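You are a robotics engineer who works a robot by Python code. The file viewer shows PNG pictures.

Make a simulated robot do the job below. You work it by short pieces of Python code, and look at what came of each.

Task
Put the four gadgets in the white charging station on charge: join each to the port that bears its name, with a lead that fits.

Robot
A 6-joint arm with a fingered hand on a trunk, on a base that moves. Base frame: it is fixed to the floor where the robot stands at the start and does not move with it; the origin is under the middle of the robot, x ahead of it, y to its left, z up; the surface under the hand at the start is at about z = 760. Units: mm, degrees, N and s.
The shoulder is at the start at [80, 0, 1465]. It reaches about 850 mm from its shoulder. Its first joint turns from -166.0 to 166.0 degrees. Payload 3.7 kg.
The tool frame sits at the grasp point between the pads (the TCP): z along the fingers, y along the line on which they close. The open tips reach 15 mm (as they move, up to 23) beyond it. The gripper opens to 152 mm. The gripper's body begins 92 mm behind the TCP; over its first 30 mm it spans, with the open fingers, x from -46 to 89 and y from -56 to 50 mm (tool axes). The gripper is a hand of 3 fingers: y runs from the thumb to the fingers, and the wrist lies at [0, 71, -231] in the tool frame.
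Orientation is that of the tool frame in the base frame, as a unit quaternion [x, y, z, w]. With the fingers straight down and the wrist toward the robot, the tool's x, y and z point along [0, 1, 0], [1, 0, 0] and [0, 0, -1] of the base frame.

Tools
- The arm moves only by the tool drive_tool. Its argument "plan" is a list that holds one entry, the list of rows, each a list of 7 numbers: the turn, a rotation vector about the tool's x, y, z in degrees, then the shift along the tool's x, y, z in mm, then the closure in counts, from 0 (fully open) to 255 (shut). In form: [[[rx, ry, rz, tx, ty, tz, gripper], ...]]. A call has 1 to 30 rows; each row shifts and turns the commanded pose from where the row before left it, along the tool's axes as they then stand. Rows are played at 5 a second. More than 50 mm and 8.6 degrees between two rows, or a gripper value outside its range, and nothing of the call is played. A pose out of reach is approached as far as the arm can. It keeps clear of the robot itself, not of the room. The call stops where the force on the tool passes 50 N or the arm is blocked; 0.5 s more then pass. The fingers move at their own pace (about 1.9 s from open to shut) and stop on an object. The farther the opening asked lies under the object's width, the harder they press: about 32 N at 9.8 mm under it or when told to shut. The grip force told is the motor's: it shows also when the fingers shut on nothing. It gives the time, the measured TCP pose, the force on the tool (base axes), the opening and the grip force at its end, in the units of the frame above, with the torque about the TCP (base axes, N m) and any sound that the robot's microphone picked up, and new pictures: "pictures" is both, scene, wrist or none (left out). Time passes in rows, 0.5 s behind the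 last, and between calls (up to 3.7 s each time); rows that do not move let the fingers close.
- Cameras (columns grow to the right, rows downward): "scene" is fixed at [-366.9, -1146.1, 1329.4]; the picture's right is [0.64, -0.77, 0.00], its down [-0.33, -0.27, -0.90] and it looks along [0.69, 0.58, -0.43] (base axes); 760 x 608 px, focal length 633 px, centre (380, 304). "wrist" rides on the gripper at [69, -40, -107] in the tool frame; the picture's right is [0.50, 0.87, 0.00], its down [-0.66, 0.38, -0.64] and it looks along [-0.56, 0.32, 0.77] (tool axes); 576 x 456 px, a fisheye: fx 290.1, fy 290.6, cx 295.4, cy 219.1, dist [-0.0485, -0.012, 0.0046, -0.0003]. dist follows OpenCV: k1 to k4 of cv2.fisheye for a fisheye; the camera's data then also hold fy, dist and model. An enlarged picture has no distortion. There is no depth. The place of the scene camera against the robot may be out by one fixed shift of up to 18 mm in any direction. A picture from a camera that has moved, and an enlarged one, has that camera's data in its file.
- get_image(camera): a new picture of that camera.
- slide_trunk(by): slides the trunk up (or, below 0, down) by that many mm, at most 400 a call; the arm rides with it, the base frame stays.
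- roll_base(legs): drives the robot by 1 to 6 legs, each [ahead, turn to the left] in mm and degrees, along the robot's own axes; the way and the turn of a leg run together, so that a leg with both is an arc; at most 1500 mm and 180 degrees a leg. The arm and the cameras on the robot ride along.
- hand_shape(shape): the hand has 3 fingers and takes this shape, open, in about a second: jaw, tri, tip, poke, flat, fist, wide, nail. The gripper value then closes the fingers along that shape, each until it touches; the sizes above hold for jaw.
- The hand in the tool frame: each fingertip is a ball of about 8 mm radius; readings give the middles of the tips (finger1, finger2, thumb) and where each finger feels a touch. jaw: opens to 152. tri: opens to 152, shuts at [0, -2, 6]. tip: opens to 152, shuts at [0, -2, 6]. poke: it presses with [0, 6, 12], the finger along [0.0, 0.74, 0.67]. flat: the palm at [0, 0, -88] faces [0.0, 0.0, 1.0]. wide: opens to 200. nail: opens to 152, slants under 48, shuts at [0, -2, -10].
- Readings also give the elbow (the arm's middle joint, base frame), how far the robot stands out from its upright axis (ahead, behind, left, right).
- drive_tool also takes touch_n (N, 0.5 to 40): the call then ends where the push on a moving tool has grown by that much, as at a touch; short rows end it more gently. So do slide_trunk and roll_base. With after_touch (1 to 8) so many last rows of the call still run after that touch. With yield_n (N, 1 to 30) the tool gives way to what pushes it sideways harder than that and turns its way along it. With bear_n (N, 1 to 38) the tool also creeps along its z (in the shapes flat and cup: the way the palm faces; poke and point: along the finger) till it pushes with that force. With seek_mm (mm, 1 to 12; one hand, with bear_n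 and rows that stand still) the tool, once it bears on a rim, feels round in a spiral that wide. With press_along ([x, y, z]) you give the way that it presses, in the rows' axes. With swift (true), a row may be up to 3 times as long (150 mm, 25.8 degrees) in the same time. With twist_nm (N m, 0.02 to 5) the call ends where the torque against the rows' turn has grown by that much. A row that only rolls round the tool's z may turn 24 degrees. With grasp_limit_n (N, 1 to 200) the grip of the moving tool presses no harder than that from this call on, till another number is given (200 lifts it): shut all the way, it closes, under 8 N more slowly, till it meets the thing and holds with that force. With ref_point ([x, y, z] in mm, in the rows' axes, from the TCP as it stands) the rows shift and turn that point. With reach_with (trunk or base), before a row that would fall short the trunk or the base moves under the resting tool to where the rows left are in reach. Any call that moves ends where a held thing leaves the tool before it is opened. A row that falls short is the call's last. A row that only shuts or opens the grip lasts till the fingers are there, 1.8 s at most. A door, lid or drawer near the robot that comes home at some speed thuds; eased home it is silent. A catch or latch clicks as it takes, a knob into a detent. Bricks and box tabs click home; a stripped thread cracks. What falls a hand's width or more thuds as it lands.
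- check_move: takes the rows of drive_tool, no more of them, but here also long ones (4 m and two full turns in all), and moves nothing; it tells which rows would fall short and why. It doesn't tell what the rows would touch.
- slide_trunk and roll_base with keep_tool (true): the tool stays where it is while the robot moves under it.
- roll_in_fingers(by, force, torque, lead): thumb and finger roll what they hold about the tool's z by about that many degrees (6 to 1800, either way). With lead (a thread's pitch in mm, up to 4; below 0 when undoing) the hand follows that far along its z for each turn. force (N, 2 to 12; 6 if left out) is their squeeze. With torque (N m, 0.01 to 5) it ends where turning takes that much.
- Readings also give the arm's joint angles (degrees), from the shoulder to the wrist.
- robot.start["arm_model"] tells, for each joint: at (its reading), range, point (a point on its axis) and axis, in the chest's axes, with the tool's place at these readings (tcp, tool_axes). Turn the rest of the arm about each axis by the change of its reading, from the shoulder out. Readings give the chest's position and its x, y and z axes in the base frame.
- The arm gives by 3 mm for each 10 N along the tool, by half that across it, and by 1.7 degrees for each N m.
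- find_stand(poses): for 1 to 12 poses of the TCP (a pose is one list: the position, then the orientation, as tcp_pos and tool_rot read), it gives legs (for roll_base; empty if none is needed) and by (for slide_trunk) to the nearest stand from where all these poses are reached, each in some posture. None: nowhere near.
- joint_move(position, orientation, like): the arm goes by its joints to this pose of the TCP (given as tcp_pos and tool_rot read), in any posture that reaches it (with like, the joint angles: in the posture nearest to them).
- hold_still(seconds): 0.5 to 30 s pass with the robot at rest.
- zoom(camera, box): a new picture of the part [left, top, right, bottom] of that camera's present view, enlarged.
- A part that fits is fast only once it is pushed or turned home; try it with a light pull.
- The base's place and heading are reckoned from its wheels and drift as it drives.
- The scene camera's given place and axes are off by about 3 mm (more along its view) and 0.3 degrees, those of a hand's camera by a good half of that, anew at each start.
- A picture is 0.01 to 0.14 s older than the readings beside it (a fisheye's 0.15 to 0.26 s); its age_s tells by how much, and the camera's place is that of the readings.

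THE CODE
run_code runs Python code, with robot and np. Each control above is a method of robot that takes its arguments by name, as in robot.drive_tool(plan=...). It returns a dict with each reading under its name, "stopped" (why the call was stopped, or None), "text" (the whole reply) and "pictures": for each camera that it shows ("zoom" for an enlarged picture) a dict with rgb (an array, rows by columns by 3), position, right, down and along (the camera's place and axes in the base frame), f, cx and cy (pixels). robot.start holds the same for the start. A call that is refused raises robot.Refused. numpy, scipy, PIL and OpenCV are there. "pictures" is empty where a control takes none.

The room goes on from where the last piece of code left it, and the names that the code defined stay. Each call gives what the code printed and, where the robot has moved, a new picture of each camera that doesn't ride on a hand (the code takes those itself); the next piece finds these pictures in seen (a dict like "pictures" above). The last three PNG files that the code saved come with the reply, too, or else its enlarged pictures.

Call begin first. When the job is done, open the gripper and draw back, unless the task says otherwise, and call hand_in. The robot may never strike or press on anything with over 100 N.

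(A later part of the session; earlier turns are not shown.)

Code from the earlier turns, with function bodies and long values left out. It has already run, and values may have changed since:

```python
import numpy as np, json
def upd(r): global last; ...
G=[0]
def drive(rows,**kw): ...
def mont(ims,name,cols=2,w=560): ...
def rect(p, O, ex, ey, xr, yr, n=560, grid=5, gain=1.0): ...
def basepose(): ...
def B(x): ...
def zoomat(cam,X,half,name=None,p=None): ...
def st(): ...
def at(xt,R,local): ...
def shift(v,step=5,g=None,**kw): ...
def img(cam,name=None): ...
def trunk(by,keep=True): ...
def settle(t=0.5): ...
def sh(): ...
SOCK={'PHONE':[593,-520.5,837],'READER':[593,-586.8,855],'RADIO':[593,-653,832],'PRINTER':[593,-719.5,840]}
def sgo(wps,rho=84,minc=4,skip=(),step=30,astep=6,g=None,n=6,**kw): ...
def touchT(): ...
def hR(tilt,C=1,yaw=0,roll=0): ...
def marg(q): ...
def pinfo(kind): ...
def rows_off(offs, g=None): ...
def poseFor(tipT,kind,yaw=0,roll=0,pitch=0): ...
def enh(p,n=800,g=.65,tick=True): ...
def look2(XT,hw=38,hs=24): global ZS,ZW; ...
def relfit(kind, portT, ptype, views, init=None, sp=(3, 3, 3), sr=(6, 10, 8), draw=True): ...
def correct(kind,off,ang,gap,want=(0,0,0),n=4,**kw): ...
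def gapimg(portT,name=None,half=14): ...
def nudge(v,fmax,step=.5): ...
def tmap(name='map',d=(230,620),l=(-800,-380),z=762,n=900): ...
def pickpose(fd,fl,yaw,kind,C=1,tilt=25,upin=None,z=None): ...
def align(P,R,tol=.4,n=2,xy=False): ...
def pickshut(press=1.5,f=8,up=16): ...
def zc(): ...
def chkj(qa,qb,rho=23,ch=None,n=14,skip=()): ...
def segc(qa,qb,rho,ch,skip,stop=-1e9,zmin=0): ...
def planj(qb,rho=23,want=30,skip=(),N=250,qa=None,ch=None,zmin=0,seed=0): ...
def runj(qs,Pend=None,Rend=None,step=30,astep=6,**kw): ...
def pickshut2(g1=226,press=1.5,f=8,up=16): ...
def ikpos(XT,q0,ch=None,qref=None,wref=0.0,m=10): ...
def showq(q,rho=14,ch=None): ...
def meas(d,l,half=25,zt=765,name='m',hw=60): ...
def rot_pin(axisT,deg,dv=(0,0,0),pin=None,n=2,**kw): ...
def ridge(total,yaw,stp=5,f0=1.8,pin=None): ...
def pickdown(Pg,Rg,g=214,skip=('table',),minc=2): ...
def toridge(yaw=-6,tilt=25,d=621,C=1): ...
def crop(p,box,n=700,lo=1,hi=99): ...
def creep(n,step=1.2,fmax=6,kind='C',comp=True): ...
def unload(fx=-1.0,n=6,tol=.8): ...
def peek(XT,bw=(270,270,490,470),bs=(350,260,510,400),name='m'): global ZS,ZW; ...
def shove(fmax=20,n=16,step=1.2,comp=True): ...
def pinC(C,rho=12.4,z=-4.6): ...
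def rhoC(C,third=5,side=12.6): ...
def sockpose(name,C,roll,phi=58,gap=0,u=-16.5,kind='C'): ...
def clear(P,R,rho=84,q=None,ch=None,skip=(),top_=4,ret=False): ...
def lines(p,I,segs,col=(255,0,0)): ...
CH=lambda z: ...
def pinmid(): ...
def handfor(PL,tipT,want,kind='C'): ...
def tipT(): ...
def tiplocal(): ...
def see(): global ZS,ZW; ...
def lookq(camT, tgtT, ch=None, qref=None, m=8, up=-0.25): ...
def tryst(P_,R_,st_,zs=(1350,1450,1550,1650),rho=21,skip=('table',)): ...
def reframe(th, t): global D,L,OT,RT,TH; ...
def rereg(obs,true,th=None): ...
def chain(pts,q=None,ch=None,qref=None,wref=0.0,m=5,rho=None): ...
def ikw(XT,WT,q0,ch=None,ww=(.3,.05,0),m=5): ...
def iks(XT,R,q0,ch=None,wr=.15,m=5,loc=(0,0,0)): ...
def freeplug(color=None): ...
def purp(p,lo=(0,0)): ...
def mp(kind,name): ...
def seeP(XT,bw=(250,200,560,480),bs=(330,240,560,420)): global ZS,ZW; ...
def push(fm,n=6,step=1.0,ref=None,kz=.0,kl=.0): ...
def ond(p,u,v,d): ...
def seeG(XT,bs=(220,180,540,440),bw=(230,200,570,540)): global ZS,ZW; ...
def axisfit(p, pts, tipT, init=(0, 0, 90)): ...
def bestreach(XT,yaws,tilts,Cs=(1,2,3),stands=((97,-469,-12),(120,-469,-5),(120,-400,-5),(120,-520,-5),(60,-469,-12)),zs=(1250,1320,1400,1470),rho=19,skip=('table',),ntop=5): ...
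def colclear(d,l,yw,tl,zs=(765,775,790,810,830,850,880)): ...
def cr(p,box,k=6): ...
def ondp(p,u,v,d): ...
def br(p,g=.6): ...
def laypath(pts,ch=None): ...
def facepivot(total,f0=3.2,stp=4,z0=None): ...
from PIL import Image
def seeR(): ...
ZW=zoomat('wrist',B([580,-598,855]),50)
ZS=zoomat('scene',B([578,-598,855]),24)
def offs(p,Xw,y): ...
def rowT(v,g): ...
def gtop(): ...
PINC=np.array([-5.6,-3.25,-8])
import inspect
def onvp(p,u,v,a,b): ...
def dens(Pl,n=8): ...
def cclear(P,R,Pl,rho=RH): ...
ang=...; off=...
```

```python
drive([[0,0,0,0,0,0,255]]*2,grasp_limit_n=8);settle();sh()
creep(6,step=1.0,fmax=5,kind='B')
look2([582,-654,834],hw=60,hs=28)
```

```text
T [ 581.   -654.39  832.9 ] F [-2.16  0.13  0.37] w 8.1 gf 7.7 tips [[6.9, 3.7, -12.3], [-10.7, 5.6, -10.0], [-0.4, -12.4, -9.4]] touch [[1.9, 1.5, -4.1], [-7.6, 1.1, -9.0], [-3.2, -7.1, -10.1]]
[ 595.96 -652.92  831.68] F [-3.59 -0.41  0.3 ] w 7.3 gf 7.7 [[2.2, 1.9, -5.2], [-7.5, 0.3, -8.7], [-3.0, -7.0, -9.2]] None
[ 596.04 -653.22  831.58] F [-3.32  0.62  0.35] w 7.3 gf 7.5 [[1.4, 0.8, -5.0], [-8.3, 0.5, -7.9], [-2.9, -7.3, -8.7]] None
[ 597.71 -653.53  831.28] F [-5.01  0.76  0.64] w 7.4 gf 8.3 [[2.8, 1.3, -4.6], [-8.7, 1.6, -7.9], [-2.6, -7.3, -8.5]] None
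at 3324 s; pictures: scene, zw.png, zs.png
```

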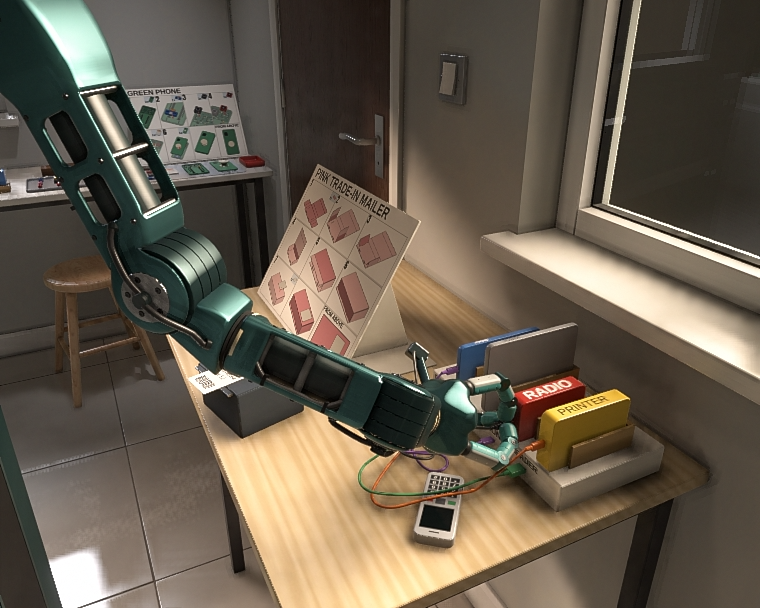

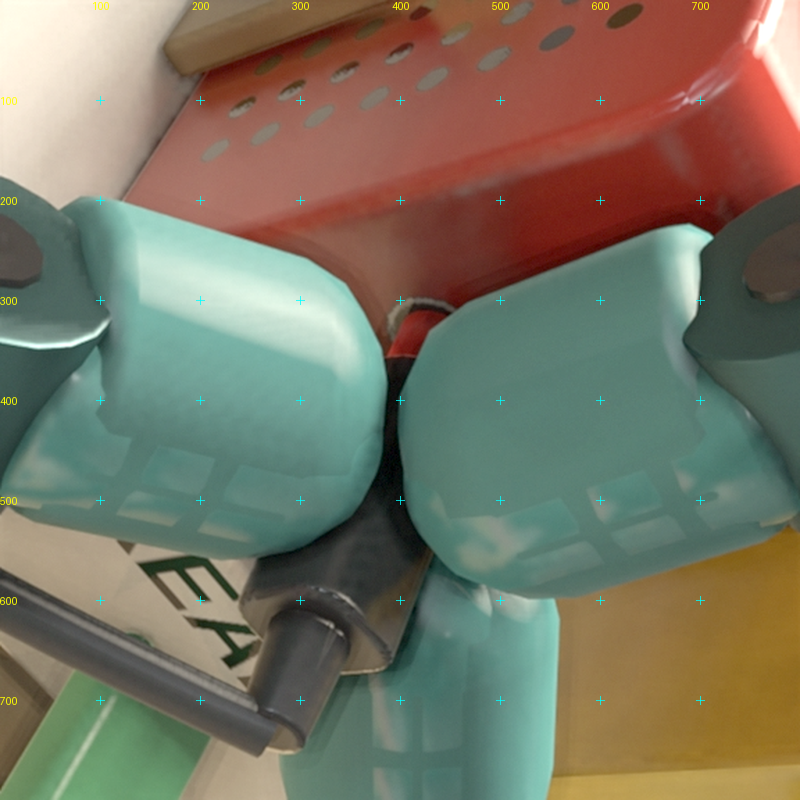

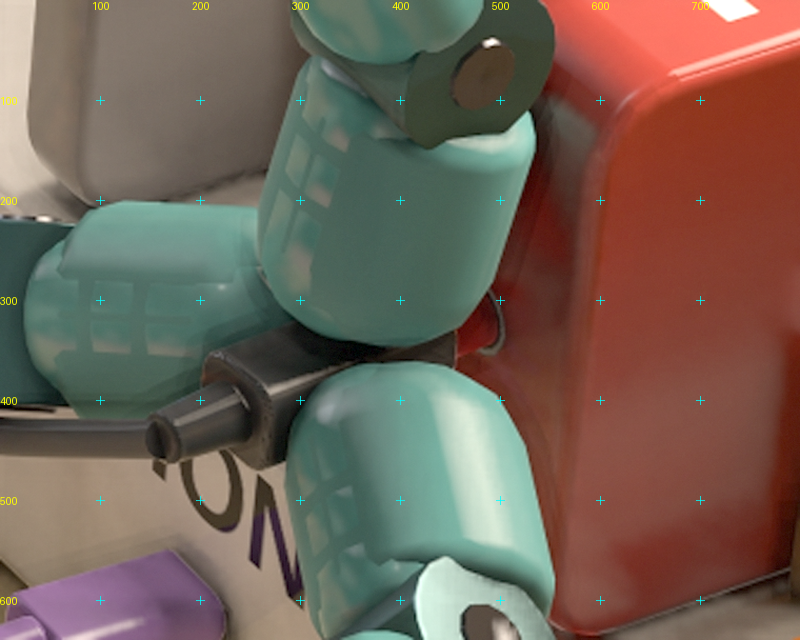

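```python
creep(7,step=1.0,fmax=9,kind='B')
look2([582,-654,834],hw=60,hs=28)
```

```text
[ 597.03 -652.18  832.18] F [-4.7  -0.19  0.34] w 7.4 gf 7.8 [[2.4, 1.0, -4.6], [-8.3, 1.2, -8.7], [-3.4, -7.6, -8.5]] None
[ 597.6  -652.06  831.88] F [-6.24 -0.2   1.51] w 7.7 gf 7.8 [[1.4, 1.1, -5.4], [-7.6, 1.1, -7.6], [-2.7, -7.2, -7.7]] None
[ 598.09 -653.3   831.18] F [-6.64 -0.01  0.45] w 7.7 gf 8.0 [[1.6, 0.9, -4.9], [-8.3, 0.6, -7.6], [-2.5, -7.2, -7.7]] None
[ 598.71 -653.49  830.78] F [-7.88  0.35  1.03] w 7.8 gf 8.0 [[2.1, 1.0, -6.2], [-9.1, 0.7, -7.4], [-3.3, -6.7, -8.3]] None
[ 598.86 -652.68  832.54] F [-8.8   0.43 -0.07] w 7.8 gf 8.1 [[1.5, 1.0, -5.9], [-8.4, 0.6, -8.2], [-3.2, -6.5, -8.0]] None
[ 600.4  -653.71  831.04] F [-10.22   0.45   0.23] w 7.9 gf 8.2 [[0.8, 1.4, -5.8], [-8.4, 0.8, -6.3], [-3.4, -7.2, -8.2]] None
at 3332 s; pictures: scene, zw.png, zs.png
```

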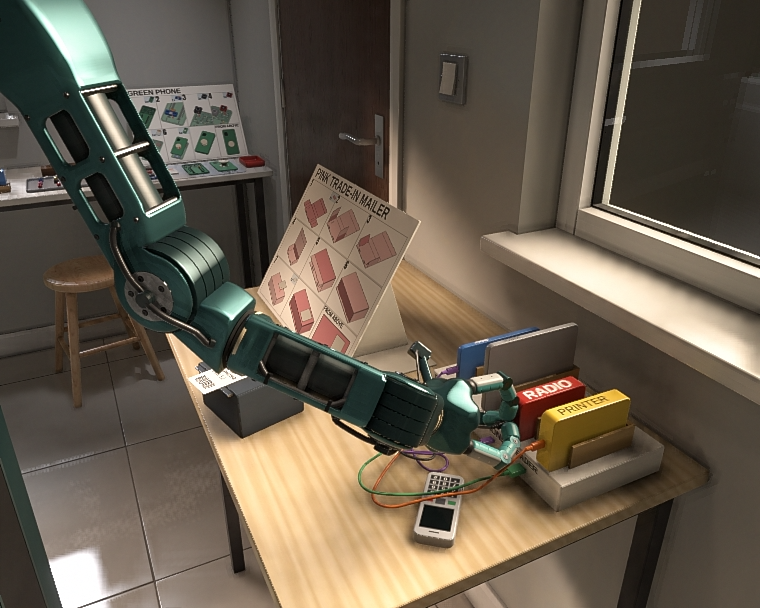

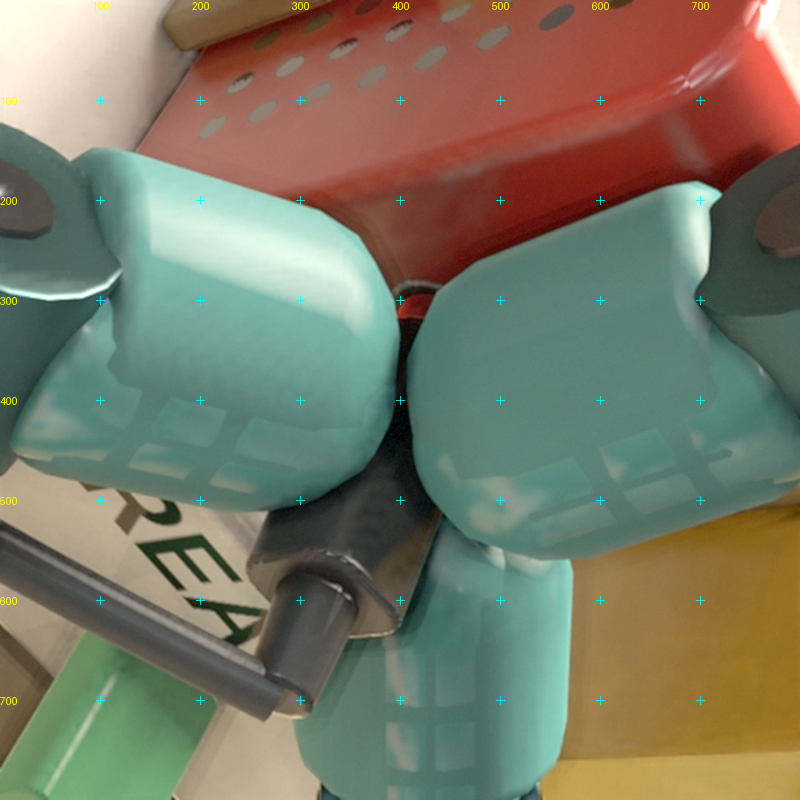

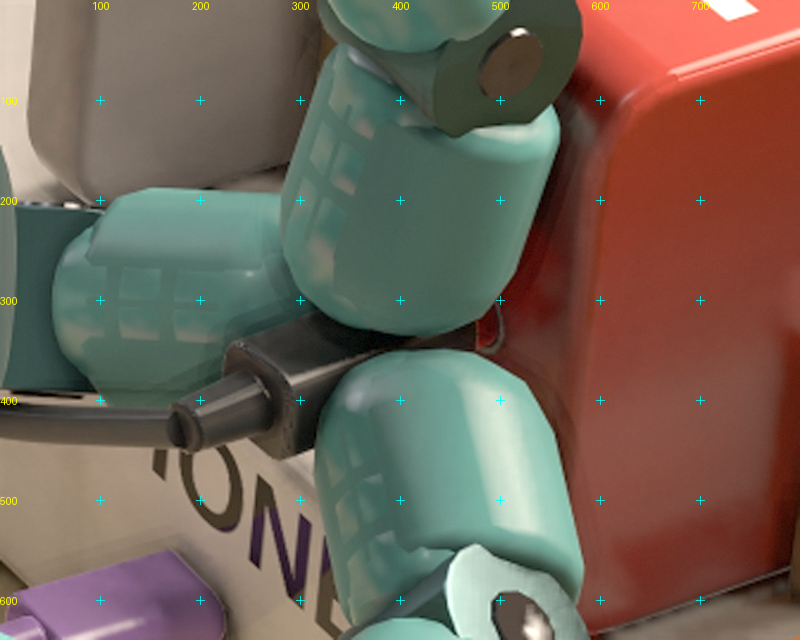

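```python
drive([[0,0,0,0,0,0,255]]*2,grasp_limit_n=13);settle();sh()
h=creep(9,step=1.0,fmax=17,kind='B')
print(touchT())
look2([582,-654,834],hw=60,hs=28)
```

```text
T [ 586.21 -654.56  833.4 ] F [-9.38  0.82 -0.29] w 7.9 gf 13.4 tips [[7.1, 3.9, -13.3], [-10.7, 5.6, -10.0], [-0.4, -12.4, -9.4]] touch [[0.8, 0.3, -5.8], [-7.9, 1.3, -5.9], [-3.0, -7.1, -6.2]]
[ 601.12 -652.12  831.34] F [-10.88   0.15  -0.28] w 8.2 gf 13.1 [[0.8, 0.4, -5.9], [-8.7, 0.9, -5.5], [-4.0, -6.9, -5.8]] None
[ 601.35 -652.08  831.77] F [-10.47   0.12  -0.24] w 8.2 gf 12.4 [[0.7, 0.3, -5.8], [-8.0, 1.1, -6.1], [-3.1, -7.3, -7.5]] None
heard snap
[ 603.09 -653.56  831.37] F [-9.22  0.54 -0.4 ] w 8.2 gf 13.3 [[2.0, 1.3, -5.7], [-7.9, 1.3, -5.8], [-3.1, -7.0, -6.5]] snap
[array([ 584.27, -654.6 ,  838.02]), array([ 581.01, -659.52,  830.07]), array([ 580.34, -649.93,  830.39])]
at 3337 s; pictures: scene, zw.png, zs.png
```

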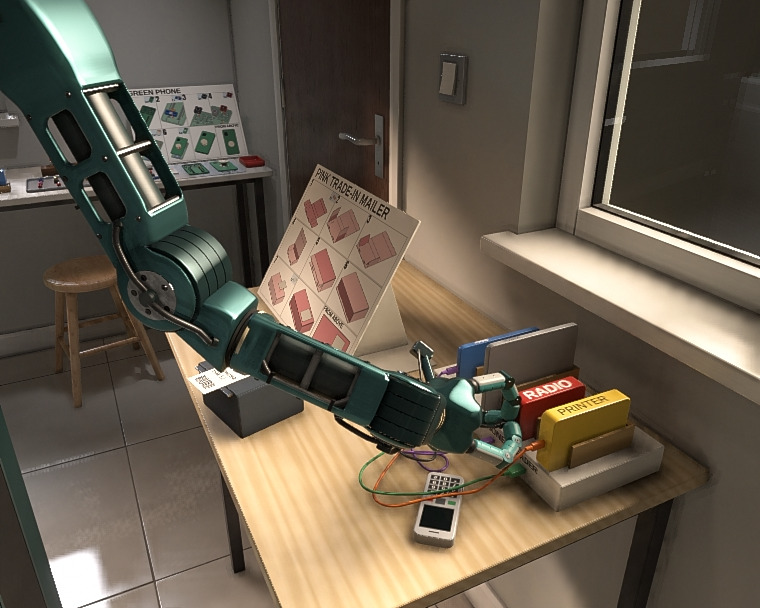

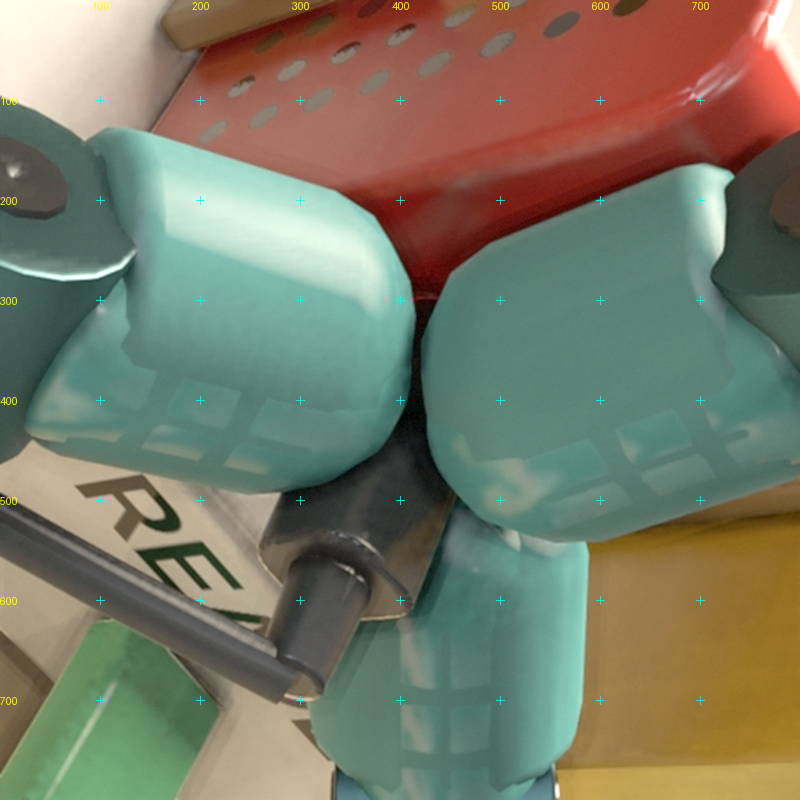

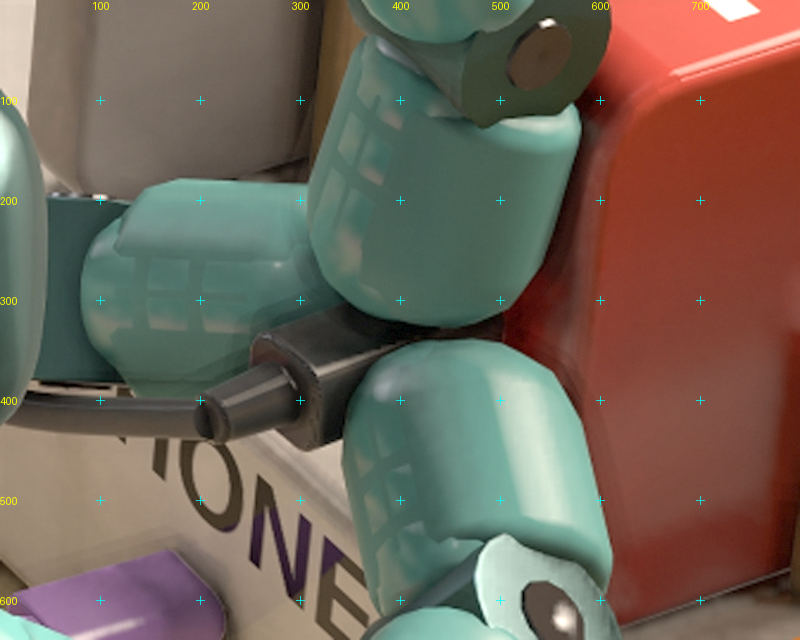

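```python
creep(2,step=.8,fmax=12,kind='B')
unload(-1.5)
drive([[0,0,0,0,0,0,255]]*3,grasp_limit_n=3);settle();sh()
unload(-.8,n=3)
look2([582,-654,840],hw=60,hs=36)
```

```text
[ 603.28 -653.3   831.47] F [-9.76  0.06 -0.23] w 8.2 gf 13.3 [[4.1, 2.1, -6.4], [-7.8, 1.4, -6.3], [-3.0, -7.5, -6.7]] None
[ 603.45 -653.21  831.47] F [-11.33   0.2   -0.2 ] w 8.2 gf 13.0 [[6.6, 3.0, -5.4], [-7.5, 0.1, -6.1], [-3.1, -6.7, -6.2]] None
[ 588.99 -654.36  833.9 ] F [-9.31  0.54 -0.01] w 8.1 gf 13.7 [array([ 585.86, -654.37,  841.46]), array([ 581.58, -659.27,  829.33]), array([ 580.3 , -650.06,  830.51])] None [] []
[ 588.99 -654.36  834.1 ] F [-7.79  0.6  -0.33] w 8.1 gf 13.2 [array([ 584.66, -654.12,  840.  ]), array([ 580.81, -658.6 ,  830.04]), array([ 580.7 , -649.49,  831.19])] None [] []
[ 588.87 -654.19  834.2 ] F [-4.46 -0.57 -0.57] w 7.9 gf 13.2 [array([ 585.17, -654.87,  840.05]), array([ 579.94, -658.57,  830.64]), array([ 580.25, -649.9 ,  830.13])] None [] []
[ 588.82 -654.47  833.9 ] F [-3.79  0.33 -0.24] w 7.8 gf 12.8 [array([ 584.8 , -653.95,  840.61]), array([ 580.89, -658.96,  830.37]), array([ 580.03, -649.52,  830.47])] None [] []
[ 589.42 -653.93  835.3 ] F [-2.63  0.18 -0.33] w 7.2 gf 12.9 [array([ 585.48, -654.17,  839.47]), array([ 581.53, -658.76,  831.34]), array([ 579.95, -649.48,  832.31])] None [] []
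[ 589.01 -653.86  835.3 ] F [-1.37  0.2  -0.3 ] w 6.4 gf 8.9 [array([ 585.93, -653.3 ,  839.51]), array([ 579.82, -659.63,  831.32]), array([ 580.16, -649.72,  831.41])] None [] []
T [ 588.51 -656.14  834.3 ] F [-1.76  0.04 -0.75] w 6.8 gf 2.8 tips [[7.2, 4.2, -11.8], [-11.1, 6.2, -9.3], [0.4, -11.6, -8.7]] touch [[2.1, 0.3, -3.7], [-8.0, 1.1, -8.8], [-3.4, -6.8, -8.7]]
[ 588.73 -656.11  834.2 ] F [-2.1   0.13 -0.91] w 6.9 gf 3.5 [None, array([ 576.69, -661.27,  831.7 ]), array([ 578.32, -651.43,  831.57])] None [] []
[ 588.46 -656.06  833.8 ] F [-0.77  0.8   0.43] w 6.9 gf 3.0 [None, array([ 576.81, -661.56,  832.6 ]), array([ 577.6 , -651.14,  831.09])] None [] []
at 3351 s; pictures: scene, zw.png, zs.png
```

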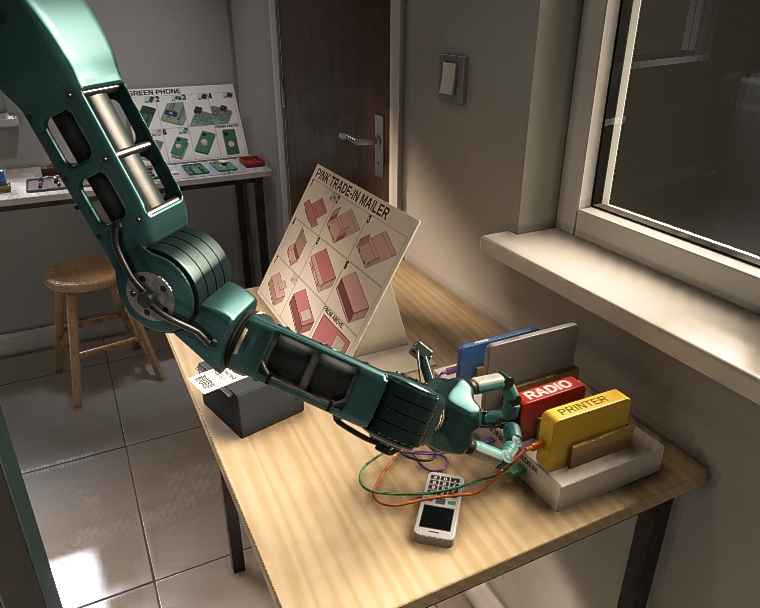

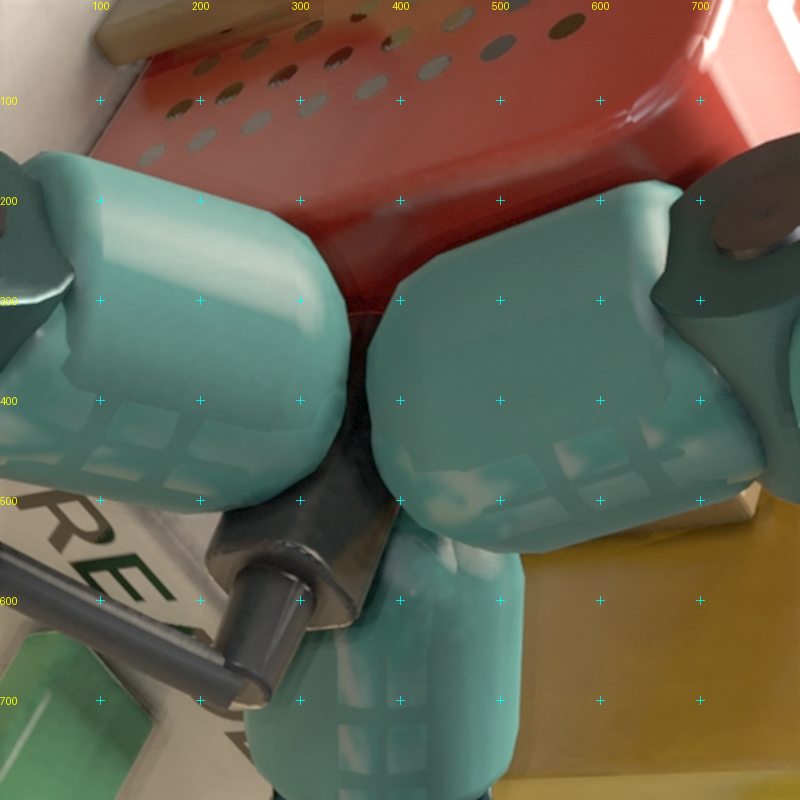

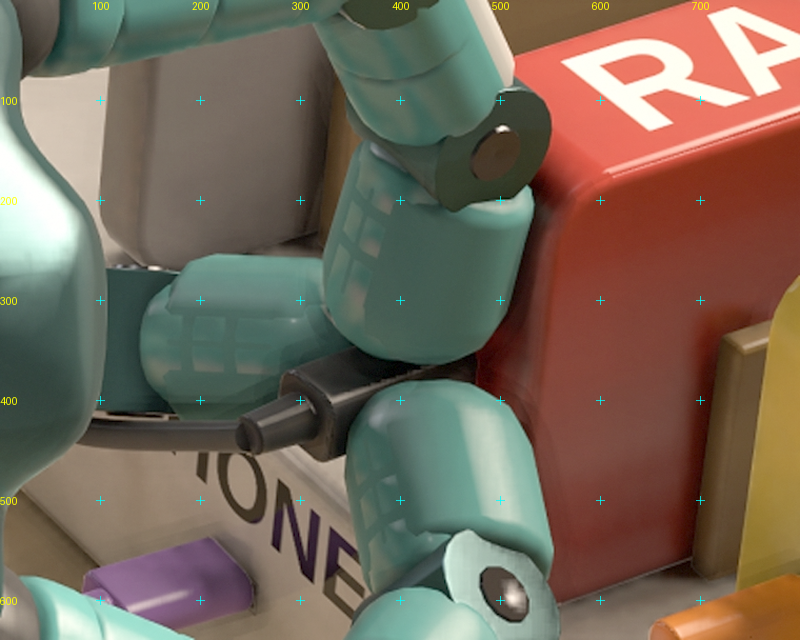

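```python
G[0]=230
drive([rowT([-.8,0.3,0],244),rowT([-1.2,0.3,0],240),rowT([-1.5,0,0],236),rowT([-1.5,0,0],233),rowT([-1,0,0],230)]);settle();sh()
G[0]=218
drive([rowT([-1.5,0,0],226),rowT([-1.5,0,0],222),rowT([-1,0,0],218),rowT([0,0,0],218)]);settle();sh()
look2([578,-654,836],hw=90,hs=40)
```

```text
T [ 581.71 -653.65  833.7 ] F [ 0.57 -0.17  0.69] w 15.4 gf 0.0 tips [[14.6, 7.9, -10.0], [-13.2, 8.2, -9.7], [-0.1, -16.1, -9.7]] touch [None, None, [-3.4, -10.4, -10.5]]
T [ 577.85 -655.1   833.9 ] F [ 0.49 -0.82  0.43] w 22.0 gf 0.0 tips [[16.5, 8.3, -8.4], [-16.8, 10.5, -9.0], [-0.6, -20.2, -10.5]] touch None
at 3355 s; pictures: scene, zw.png, zs.png
```

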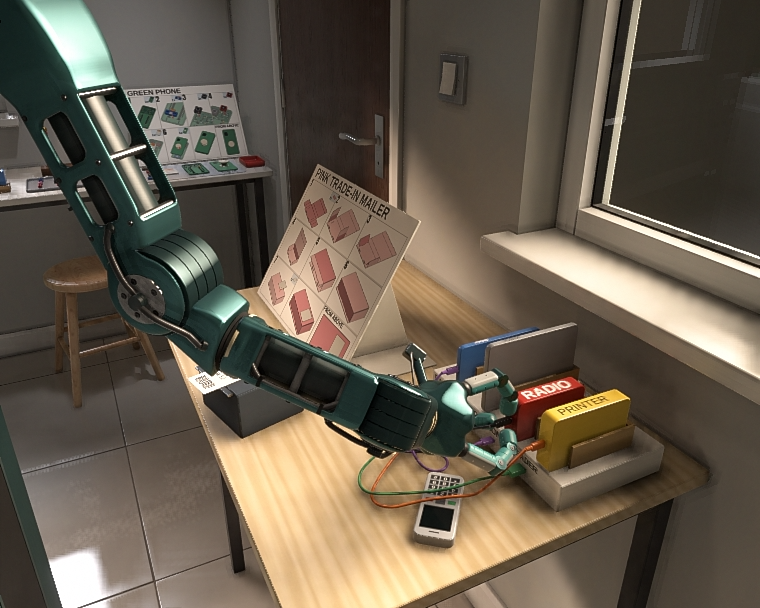

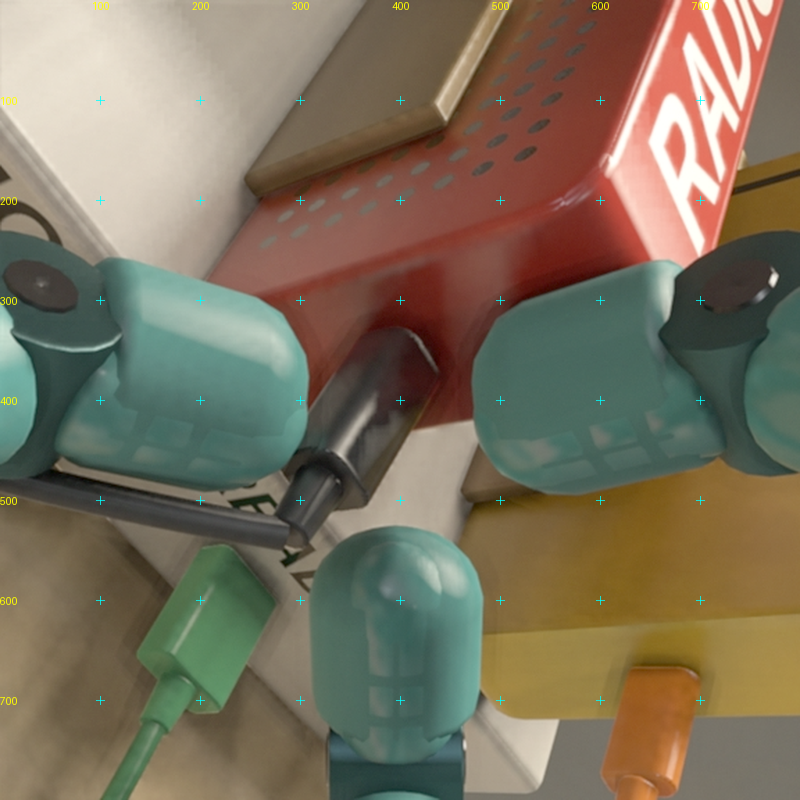

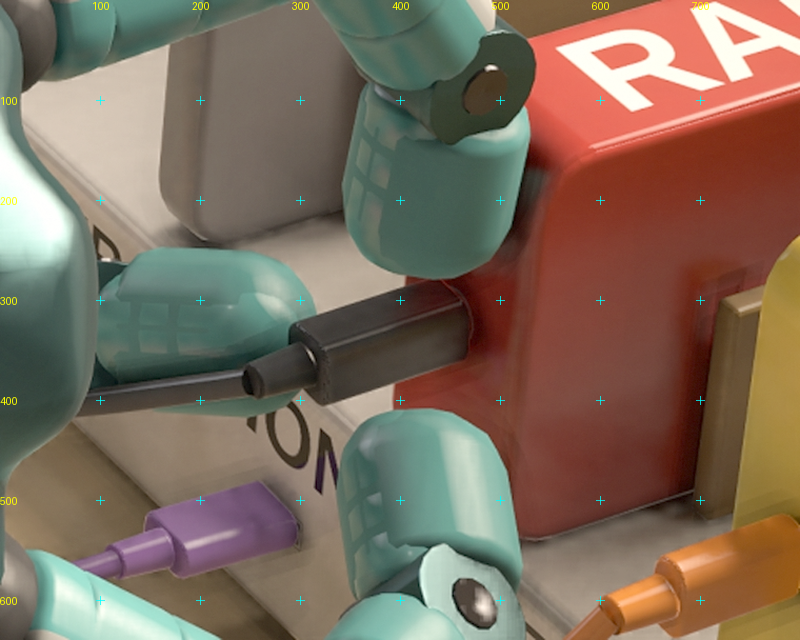

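```python
shift([0,.5,24],step=2,touch_n=2.5);settle();sh()
a=img('wrist');b=zoomat('scene',B([560,-640,836]),60)
mont([a,b],'m',w=700)
```

```text
T [ 576.17 -654.43  858.3 ] F [-0.1   0.1  -0.07] w 21.4 gf 0.1 tips [[16.5, 8.3, -8.4], [-16.8, 10.5, -9.0], [0.2, -18.6, -9.5]] touch None
at 3358 s; pictures: scene, m.png
```

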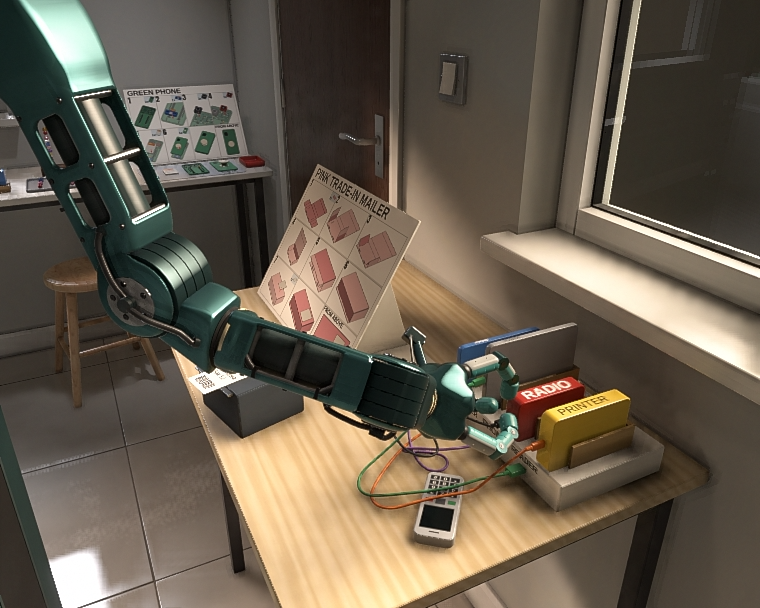

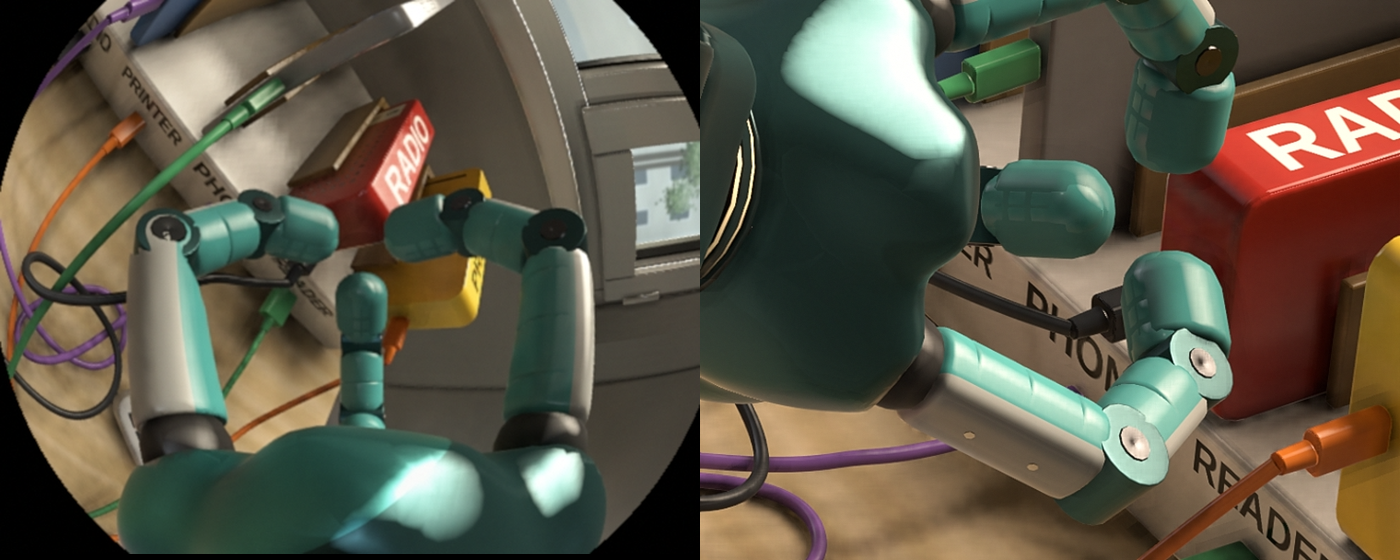

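```python
shift([-4,-6,30],step=3,touch_n=2.5);shift([-25,0,45],step=6,touch_n=3);settle();sh()
R_=hR(35,1,yaw=0)
sgo([(at([520,-600,1000],R_,PINC),R_)],rho=21,step=15,astep=4,skip=('table',));settle();st()
a=zoomat('scene',B([500,-600,800]),130);b=img('wrist')
enh(a,n=1100,g=.85,tick=False).save('zs.png');Image.fromarray(b['rgb']).resize((1000,792)).save('zw.png')
```

```text
T [ 550.68 -660.06  933.5 ] F [-0.33 -0.07 -0.06] w 21.4 gf 0.2 tips [[16.5, 8.3, -8.4], [-16.8, 10.5, -9.0], [0.2, -18.6, -9.5]] touch None
worst ((66.1, 'gREADER', 'f3.0.0.7'), array([ 547.21, -650.05,  944.11])) ikerr 48.2 q [  17.02   11.74    0.    110.06   41.8  -115.     43.11]
Traceback (most recent call last):
  File "code600", line 3, in <module>
    sgo([(at([520,-600,1000],R_,PINC),R_)],rho=21,step=15,astep=4,skip=('table',));settle();st()
    ~~~^^^^^^^^^^^^^^^^^^^^^^^^^^^^^^^^^^^^^^^^^^^^^^^^^^^^^^^^^^^^^^^^^^^^^^^^^^^
  File "code58", line 4, in sgo
    if c<minc or e>2: raise RuntimeError('path not ok')
                      ^^^^^^^^^^^^^^^^^^^^^^^^^^^^^^^^^
RuntimeError: path not ok
at 3364 s; pictures: scene
```

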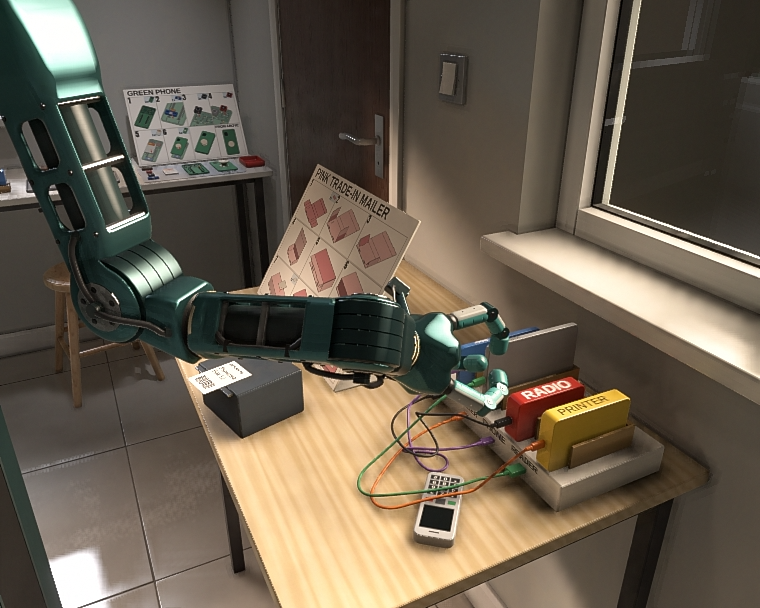

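```python
trunk(85,keep=False);settle();st()
R_=hR(40,1,yaw=-5)
sgo([(at([490,-560,960],R_,PINC),R_)],rho=21,step=15,astep=4,skip=('table',));settle();st()
a=zoomat('scene',B([500,-600,800]),130);b=img('wrist')
enh(a,n=1100,g=.85,tick=False).save('zs.png');Image.fromarray(b['rgb']).resize((1000,792)).save('zw.png')
```

```text
trunk None 1471.9
T [ 549.58 -660.93 1018.9 ] zdir [ 0.93  0.   -0.37] ydir [ 0.19 -0.87  0.46] F [-0.18  0.97  0.2 ] w 21.4 gf 0.0 q [35.2, 6.7, 0.0, 90.6, 54.9, -94.6, -2.5]
worst ((99.1, 'gREADER', 'f1.0.0.0'), array([ 500.06, -560.89,  958.03])) ikerr 0.0 q [  16.24   -1.13    0.    104.68   38.22 -100.31   32.74]
T [ 498.78 -560.55  957.5 ] zdir [ 0.64 -0.06 -0.77] ydir [ 0.3  -0.9   0.33] F [-0.48  0.52 -0.1 ] w 21.4 gf 0.0 q [16.2, -1.4, 0.0, 105.0, 38.0, -100.2, 32.8]
at 3369 s; pictures: scene, zs.png, zw.png
```

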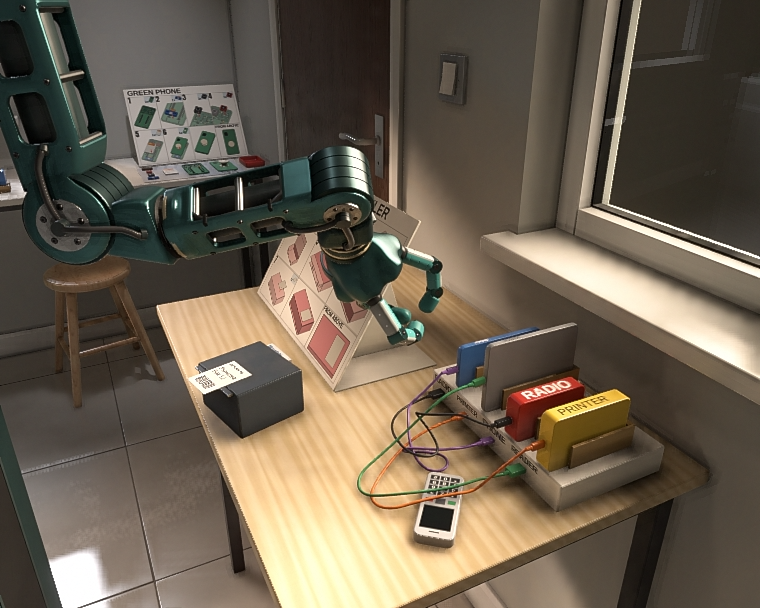

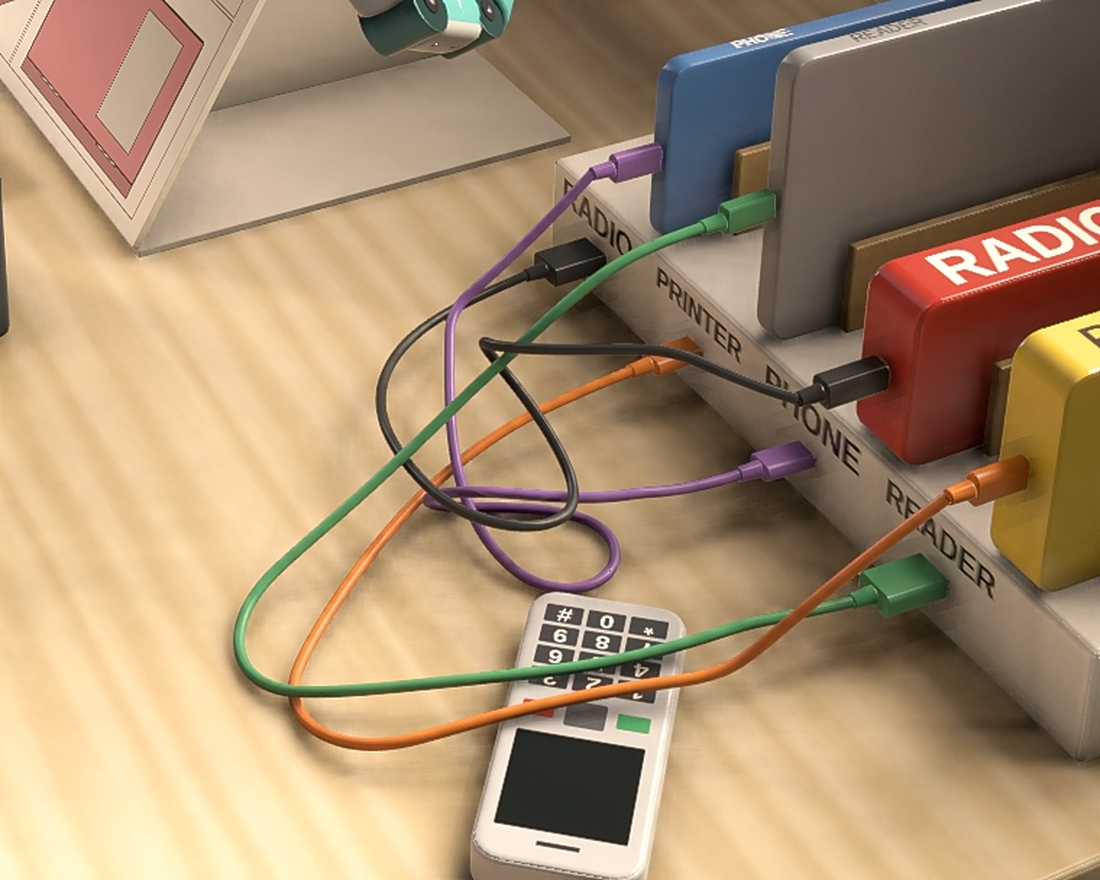

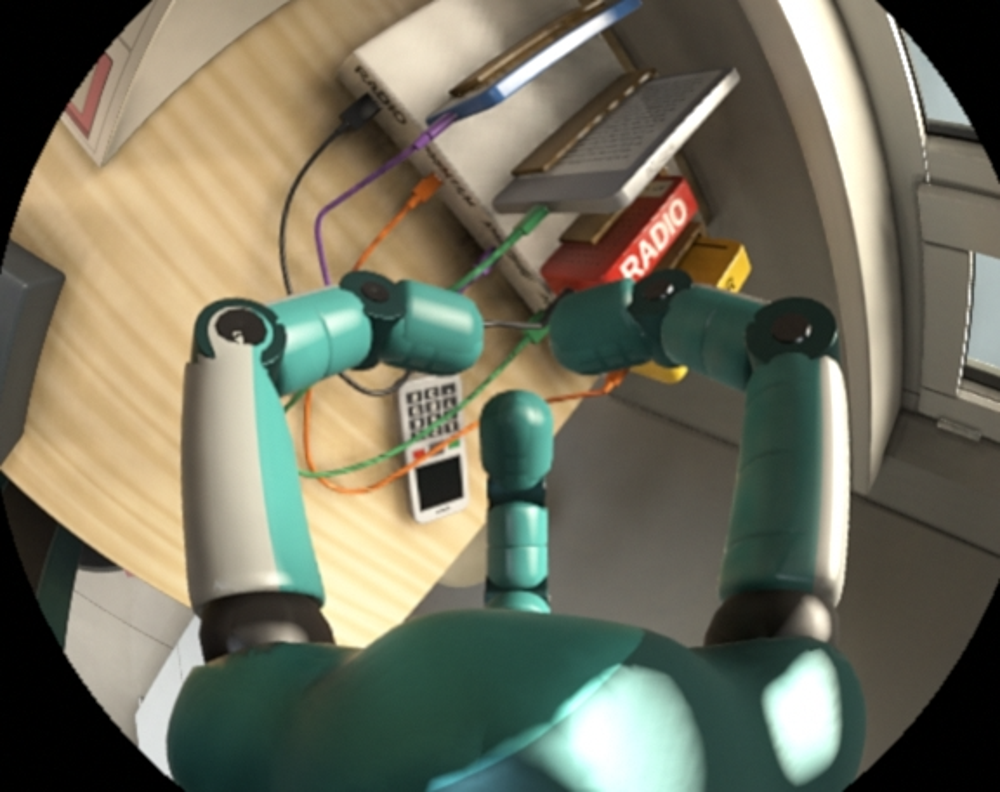

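```python
S0=robot.start['pictures']['scene'];S=img('scene')
def cropS(p,box,n=900):
    I=Image.fromarray(p['rgb']).crop(box);return I.resize((n,int(n*I.height/I.width)),Image.LANCZOS)
box=(130,300,600,608)
mont([cropS(S0,box),cropS(S,box)],'m',cols=1,w=1000)
print(S0['position'],S['position'])
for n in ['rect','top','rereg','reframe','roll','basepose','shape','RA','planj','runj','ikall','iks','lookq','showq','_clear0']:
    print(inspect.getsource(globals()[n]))
```

```text
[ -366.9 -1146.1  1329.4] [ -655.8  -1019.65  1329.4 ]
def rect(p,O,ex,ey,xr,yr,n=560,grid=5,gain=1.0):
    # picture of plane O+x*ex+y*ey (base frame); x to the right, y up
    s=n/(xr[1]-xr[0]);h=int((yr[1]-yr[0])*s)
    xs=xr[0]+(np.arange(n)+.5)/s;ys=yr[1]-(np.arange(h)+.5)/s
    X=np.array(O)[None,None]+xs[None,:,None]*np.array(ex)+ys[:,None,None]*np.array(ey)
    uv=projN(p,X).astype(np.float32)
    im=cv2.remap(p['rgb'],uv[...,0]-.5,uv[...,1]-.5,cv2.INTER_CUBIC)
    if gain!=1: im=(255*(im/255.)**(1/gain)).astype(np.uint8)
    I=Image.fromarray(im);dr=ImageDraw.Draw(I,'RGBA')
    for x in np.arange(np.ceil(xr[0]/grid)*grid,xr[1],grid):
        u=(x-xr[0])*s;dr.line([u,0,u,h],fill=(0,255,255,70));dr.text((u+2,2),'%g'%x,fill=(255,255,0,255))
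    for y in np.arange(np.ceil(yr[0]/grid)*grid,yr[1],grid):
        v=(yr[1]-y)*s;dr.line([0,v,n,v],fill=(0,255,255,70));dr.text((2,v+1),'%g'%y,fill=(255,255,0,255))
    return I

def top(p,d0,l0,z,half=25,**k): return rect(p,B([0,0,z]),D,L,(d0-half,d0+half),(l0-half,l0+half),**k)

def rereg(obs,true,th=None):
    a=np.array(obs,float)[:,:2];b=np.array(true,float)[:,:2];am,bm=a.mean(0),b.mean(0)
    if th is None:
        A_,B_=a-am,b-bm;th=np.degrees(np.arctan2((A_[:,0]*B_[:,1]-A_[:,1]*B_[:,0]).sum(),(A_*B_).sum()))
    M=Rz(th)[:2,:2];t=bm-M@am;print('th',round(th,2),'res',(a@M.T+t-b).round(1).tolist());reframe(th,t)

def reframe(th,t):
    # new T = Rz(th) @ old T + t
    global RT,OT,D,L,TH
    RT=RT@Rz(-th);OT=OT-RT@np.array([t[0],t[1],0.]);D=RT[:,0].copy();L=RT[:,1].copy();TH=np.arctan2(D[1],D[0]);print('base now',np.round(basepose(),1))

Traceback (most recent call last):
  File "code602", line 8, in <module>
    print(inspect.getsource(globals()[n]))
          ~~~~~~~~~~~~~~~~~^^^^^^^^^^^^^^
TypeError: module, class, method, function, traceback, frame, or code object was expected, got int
at 3369 s; pictures: m.png
```

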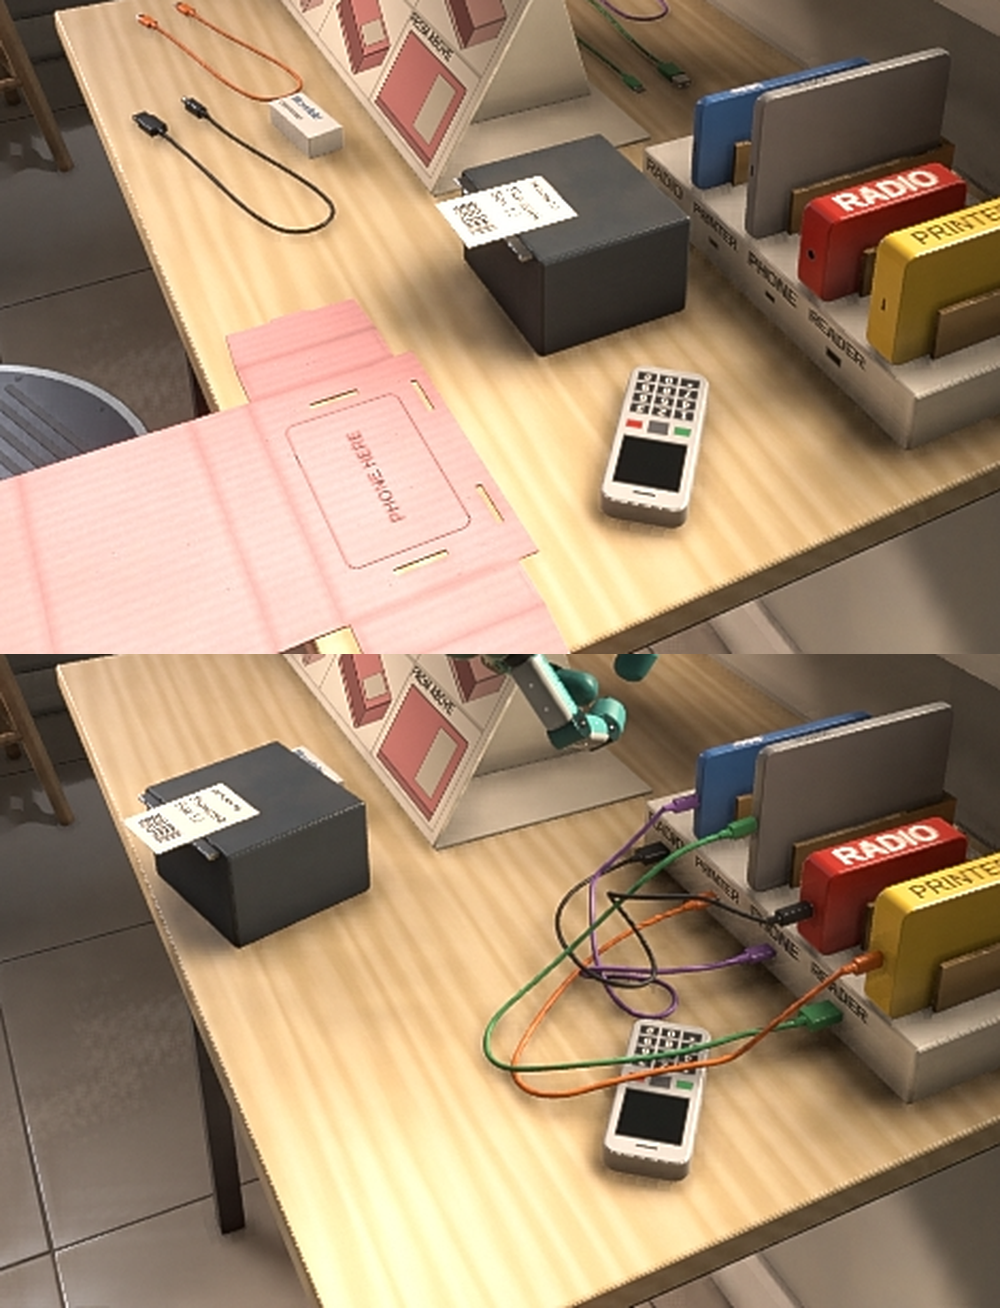

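```python
import linecache,re
def roll(legs,**kw):
    r=upd(robot.roll_base(legs=legs,**kw));print('roll',r['stopped'],np.array(basepose()));return r
S0f=dict(S);S0f['rgb']=S0['rgb']
# top face and base in first picture
A0=rect(S0f,B([0,0,833]),-L,D,(420,640),(370,590),n=700,grid=20)
A1=rect(S0f,B([0,0,760]),-L,D,(420,640),(370,590),n=700,grid=20)
B0=rect(S,B([0,0,833]),-L,D,(254,474),(200,420),n=700,grid=20)
B1=rect(S,B([0,0,760]),-L,D,(254,474),(200,420),n=700,grid=20)
mont([A0,A1,B0,B1],'m',w=700)
```

```text
at 3369 s; pictures: m.png
```

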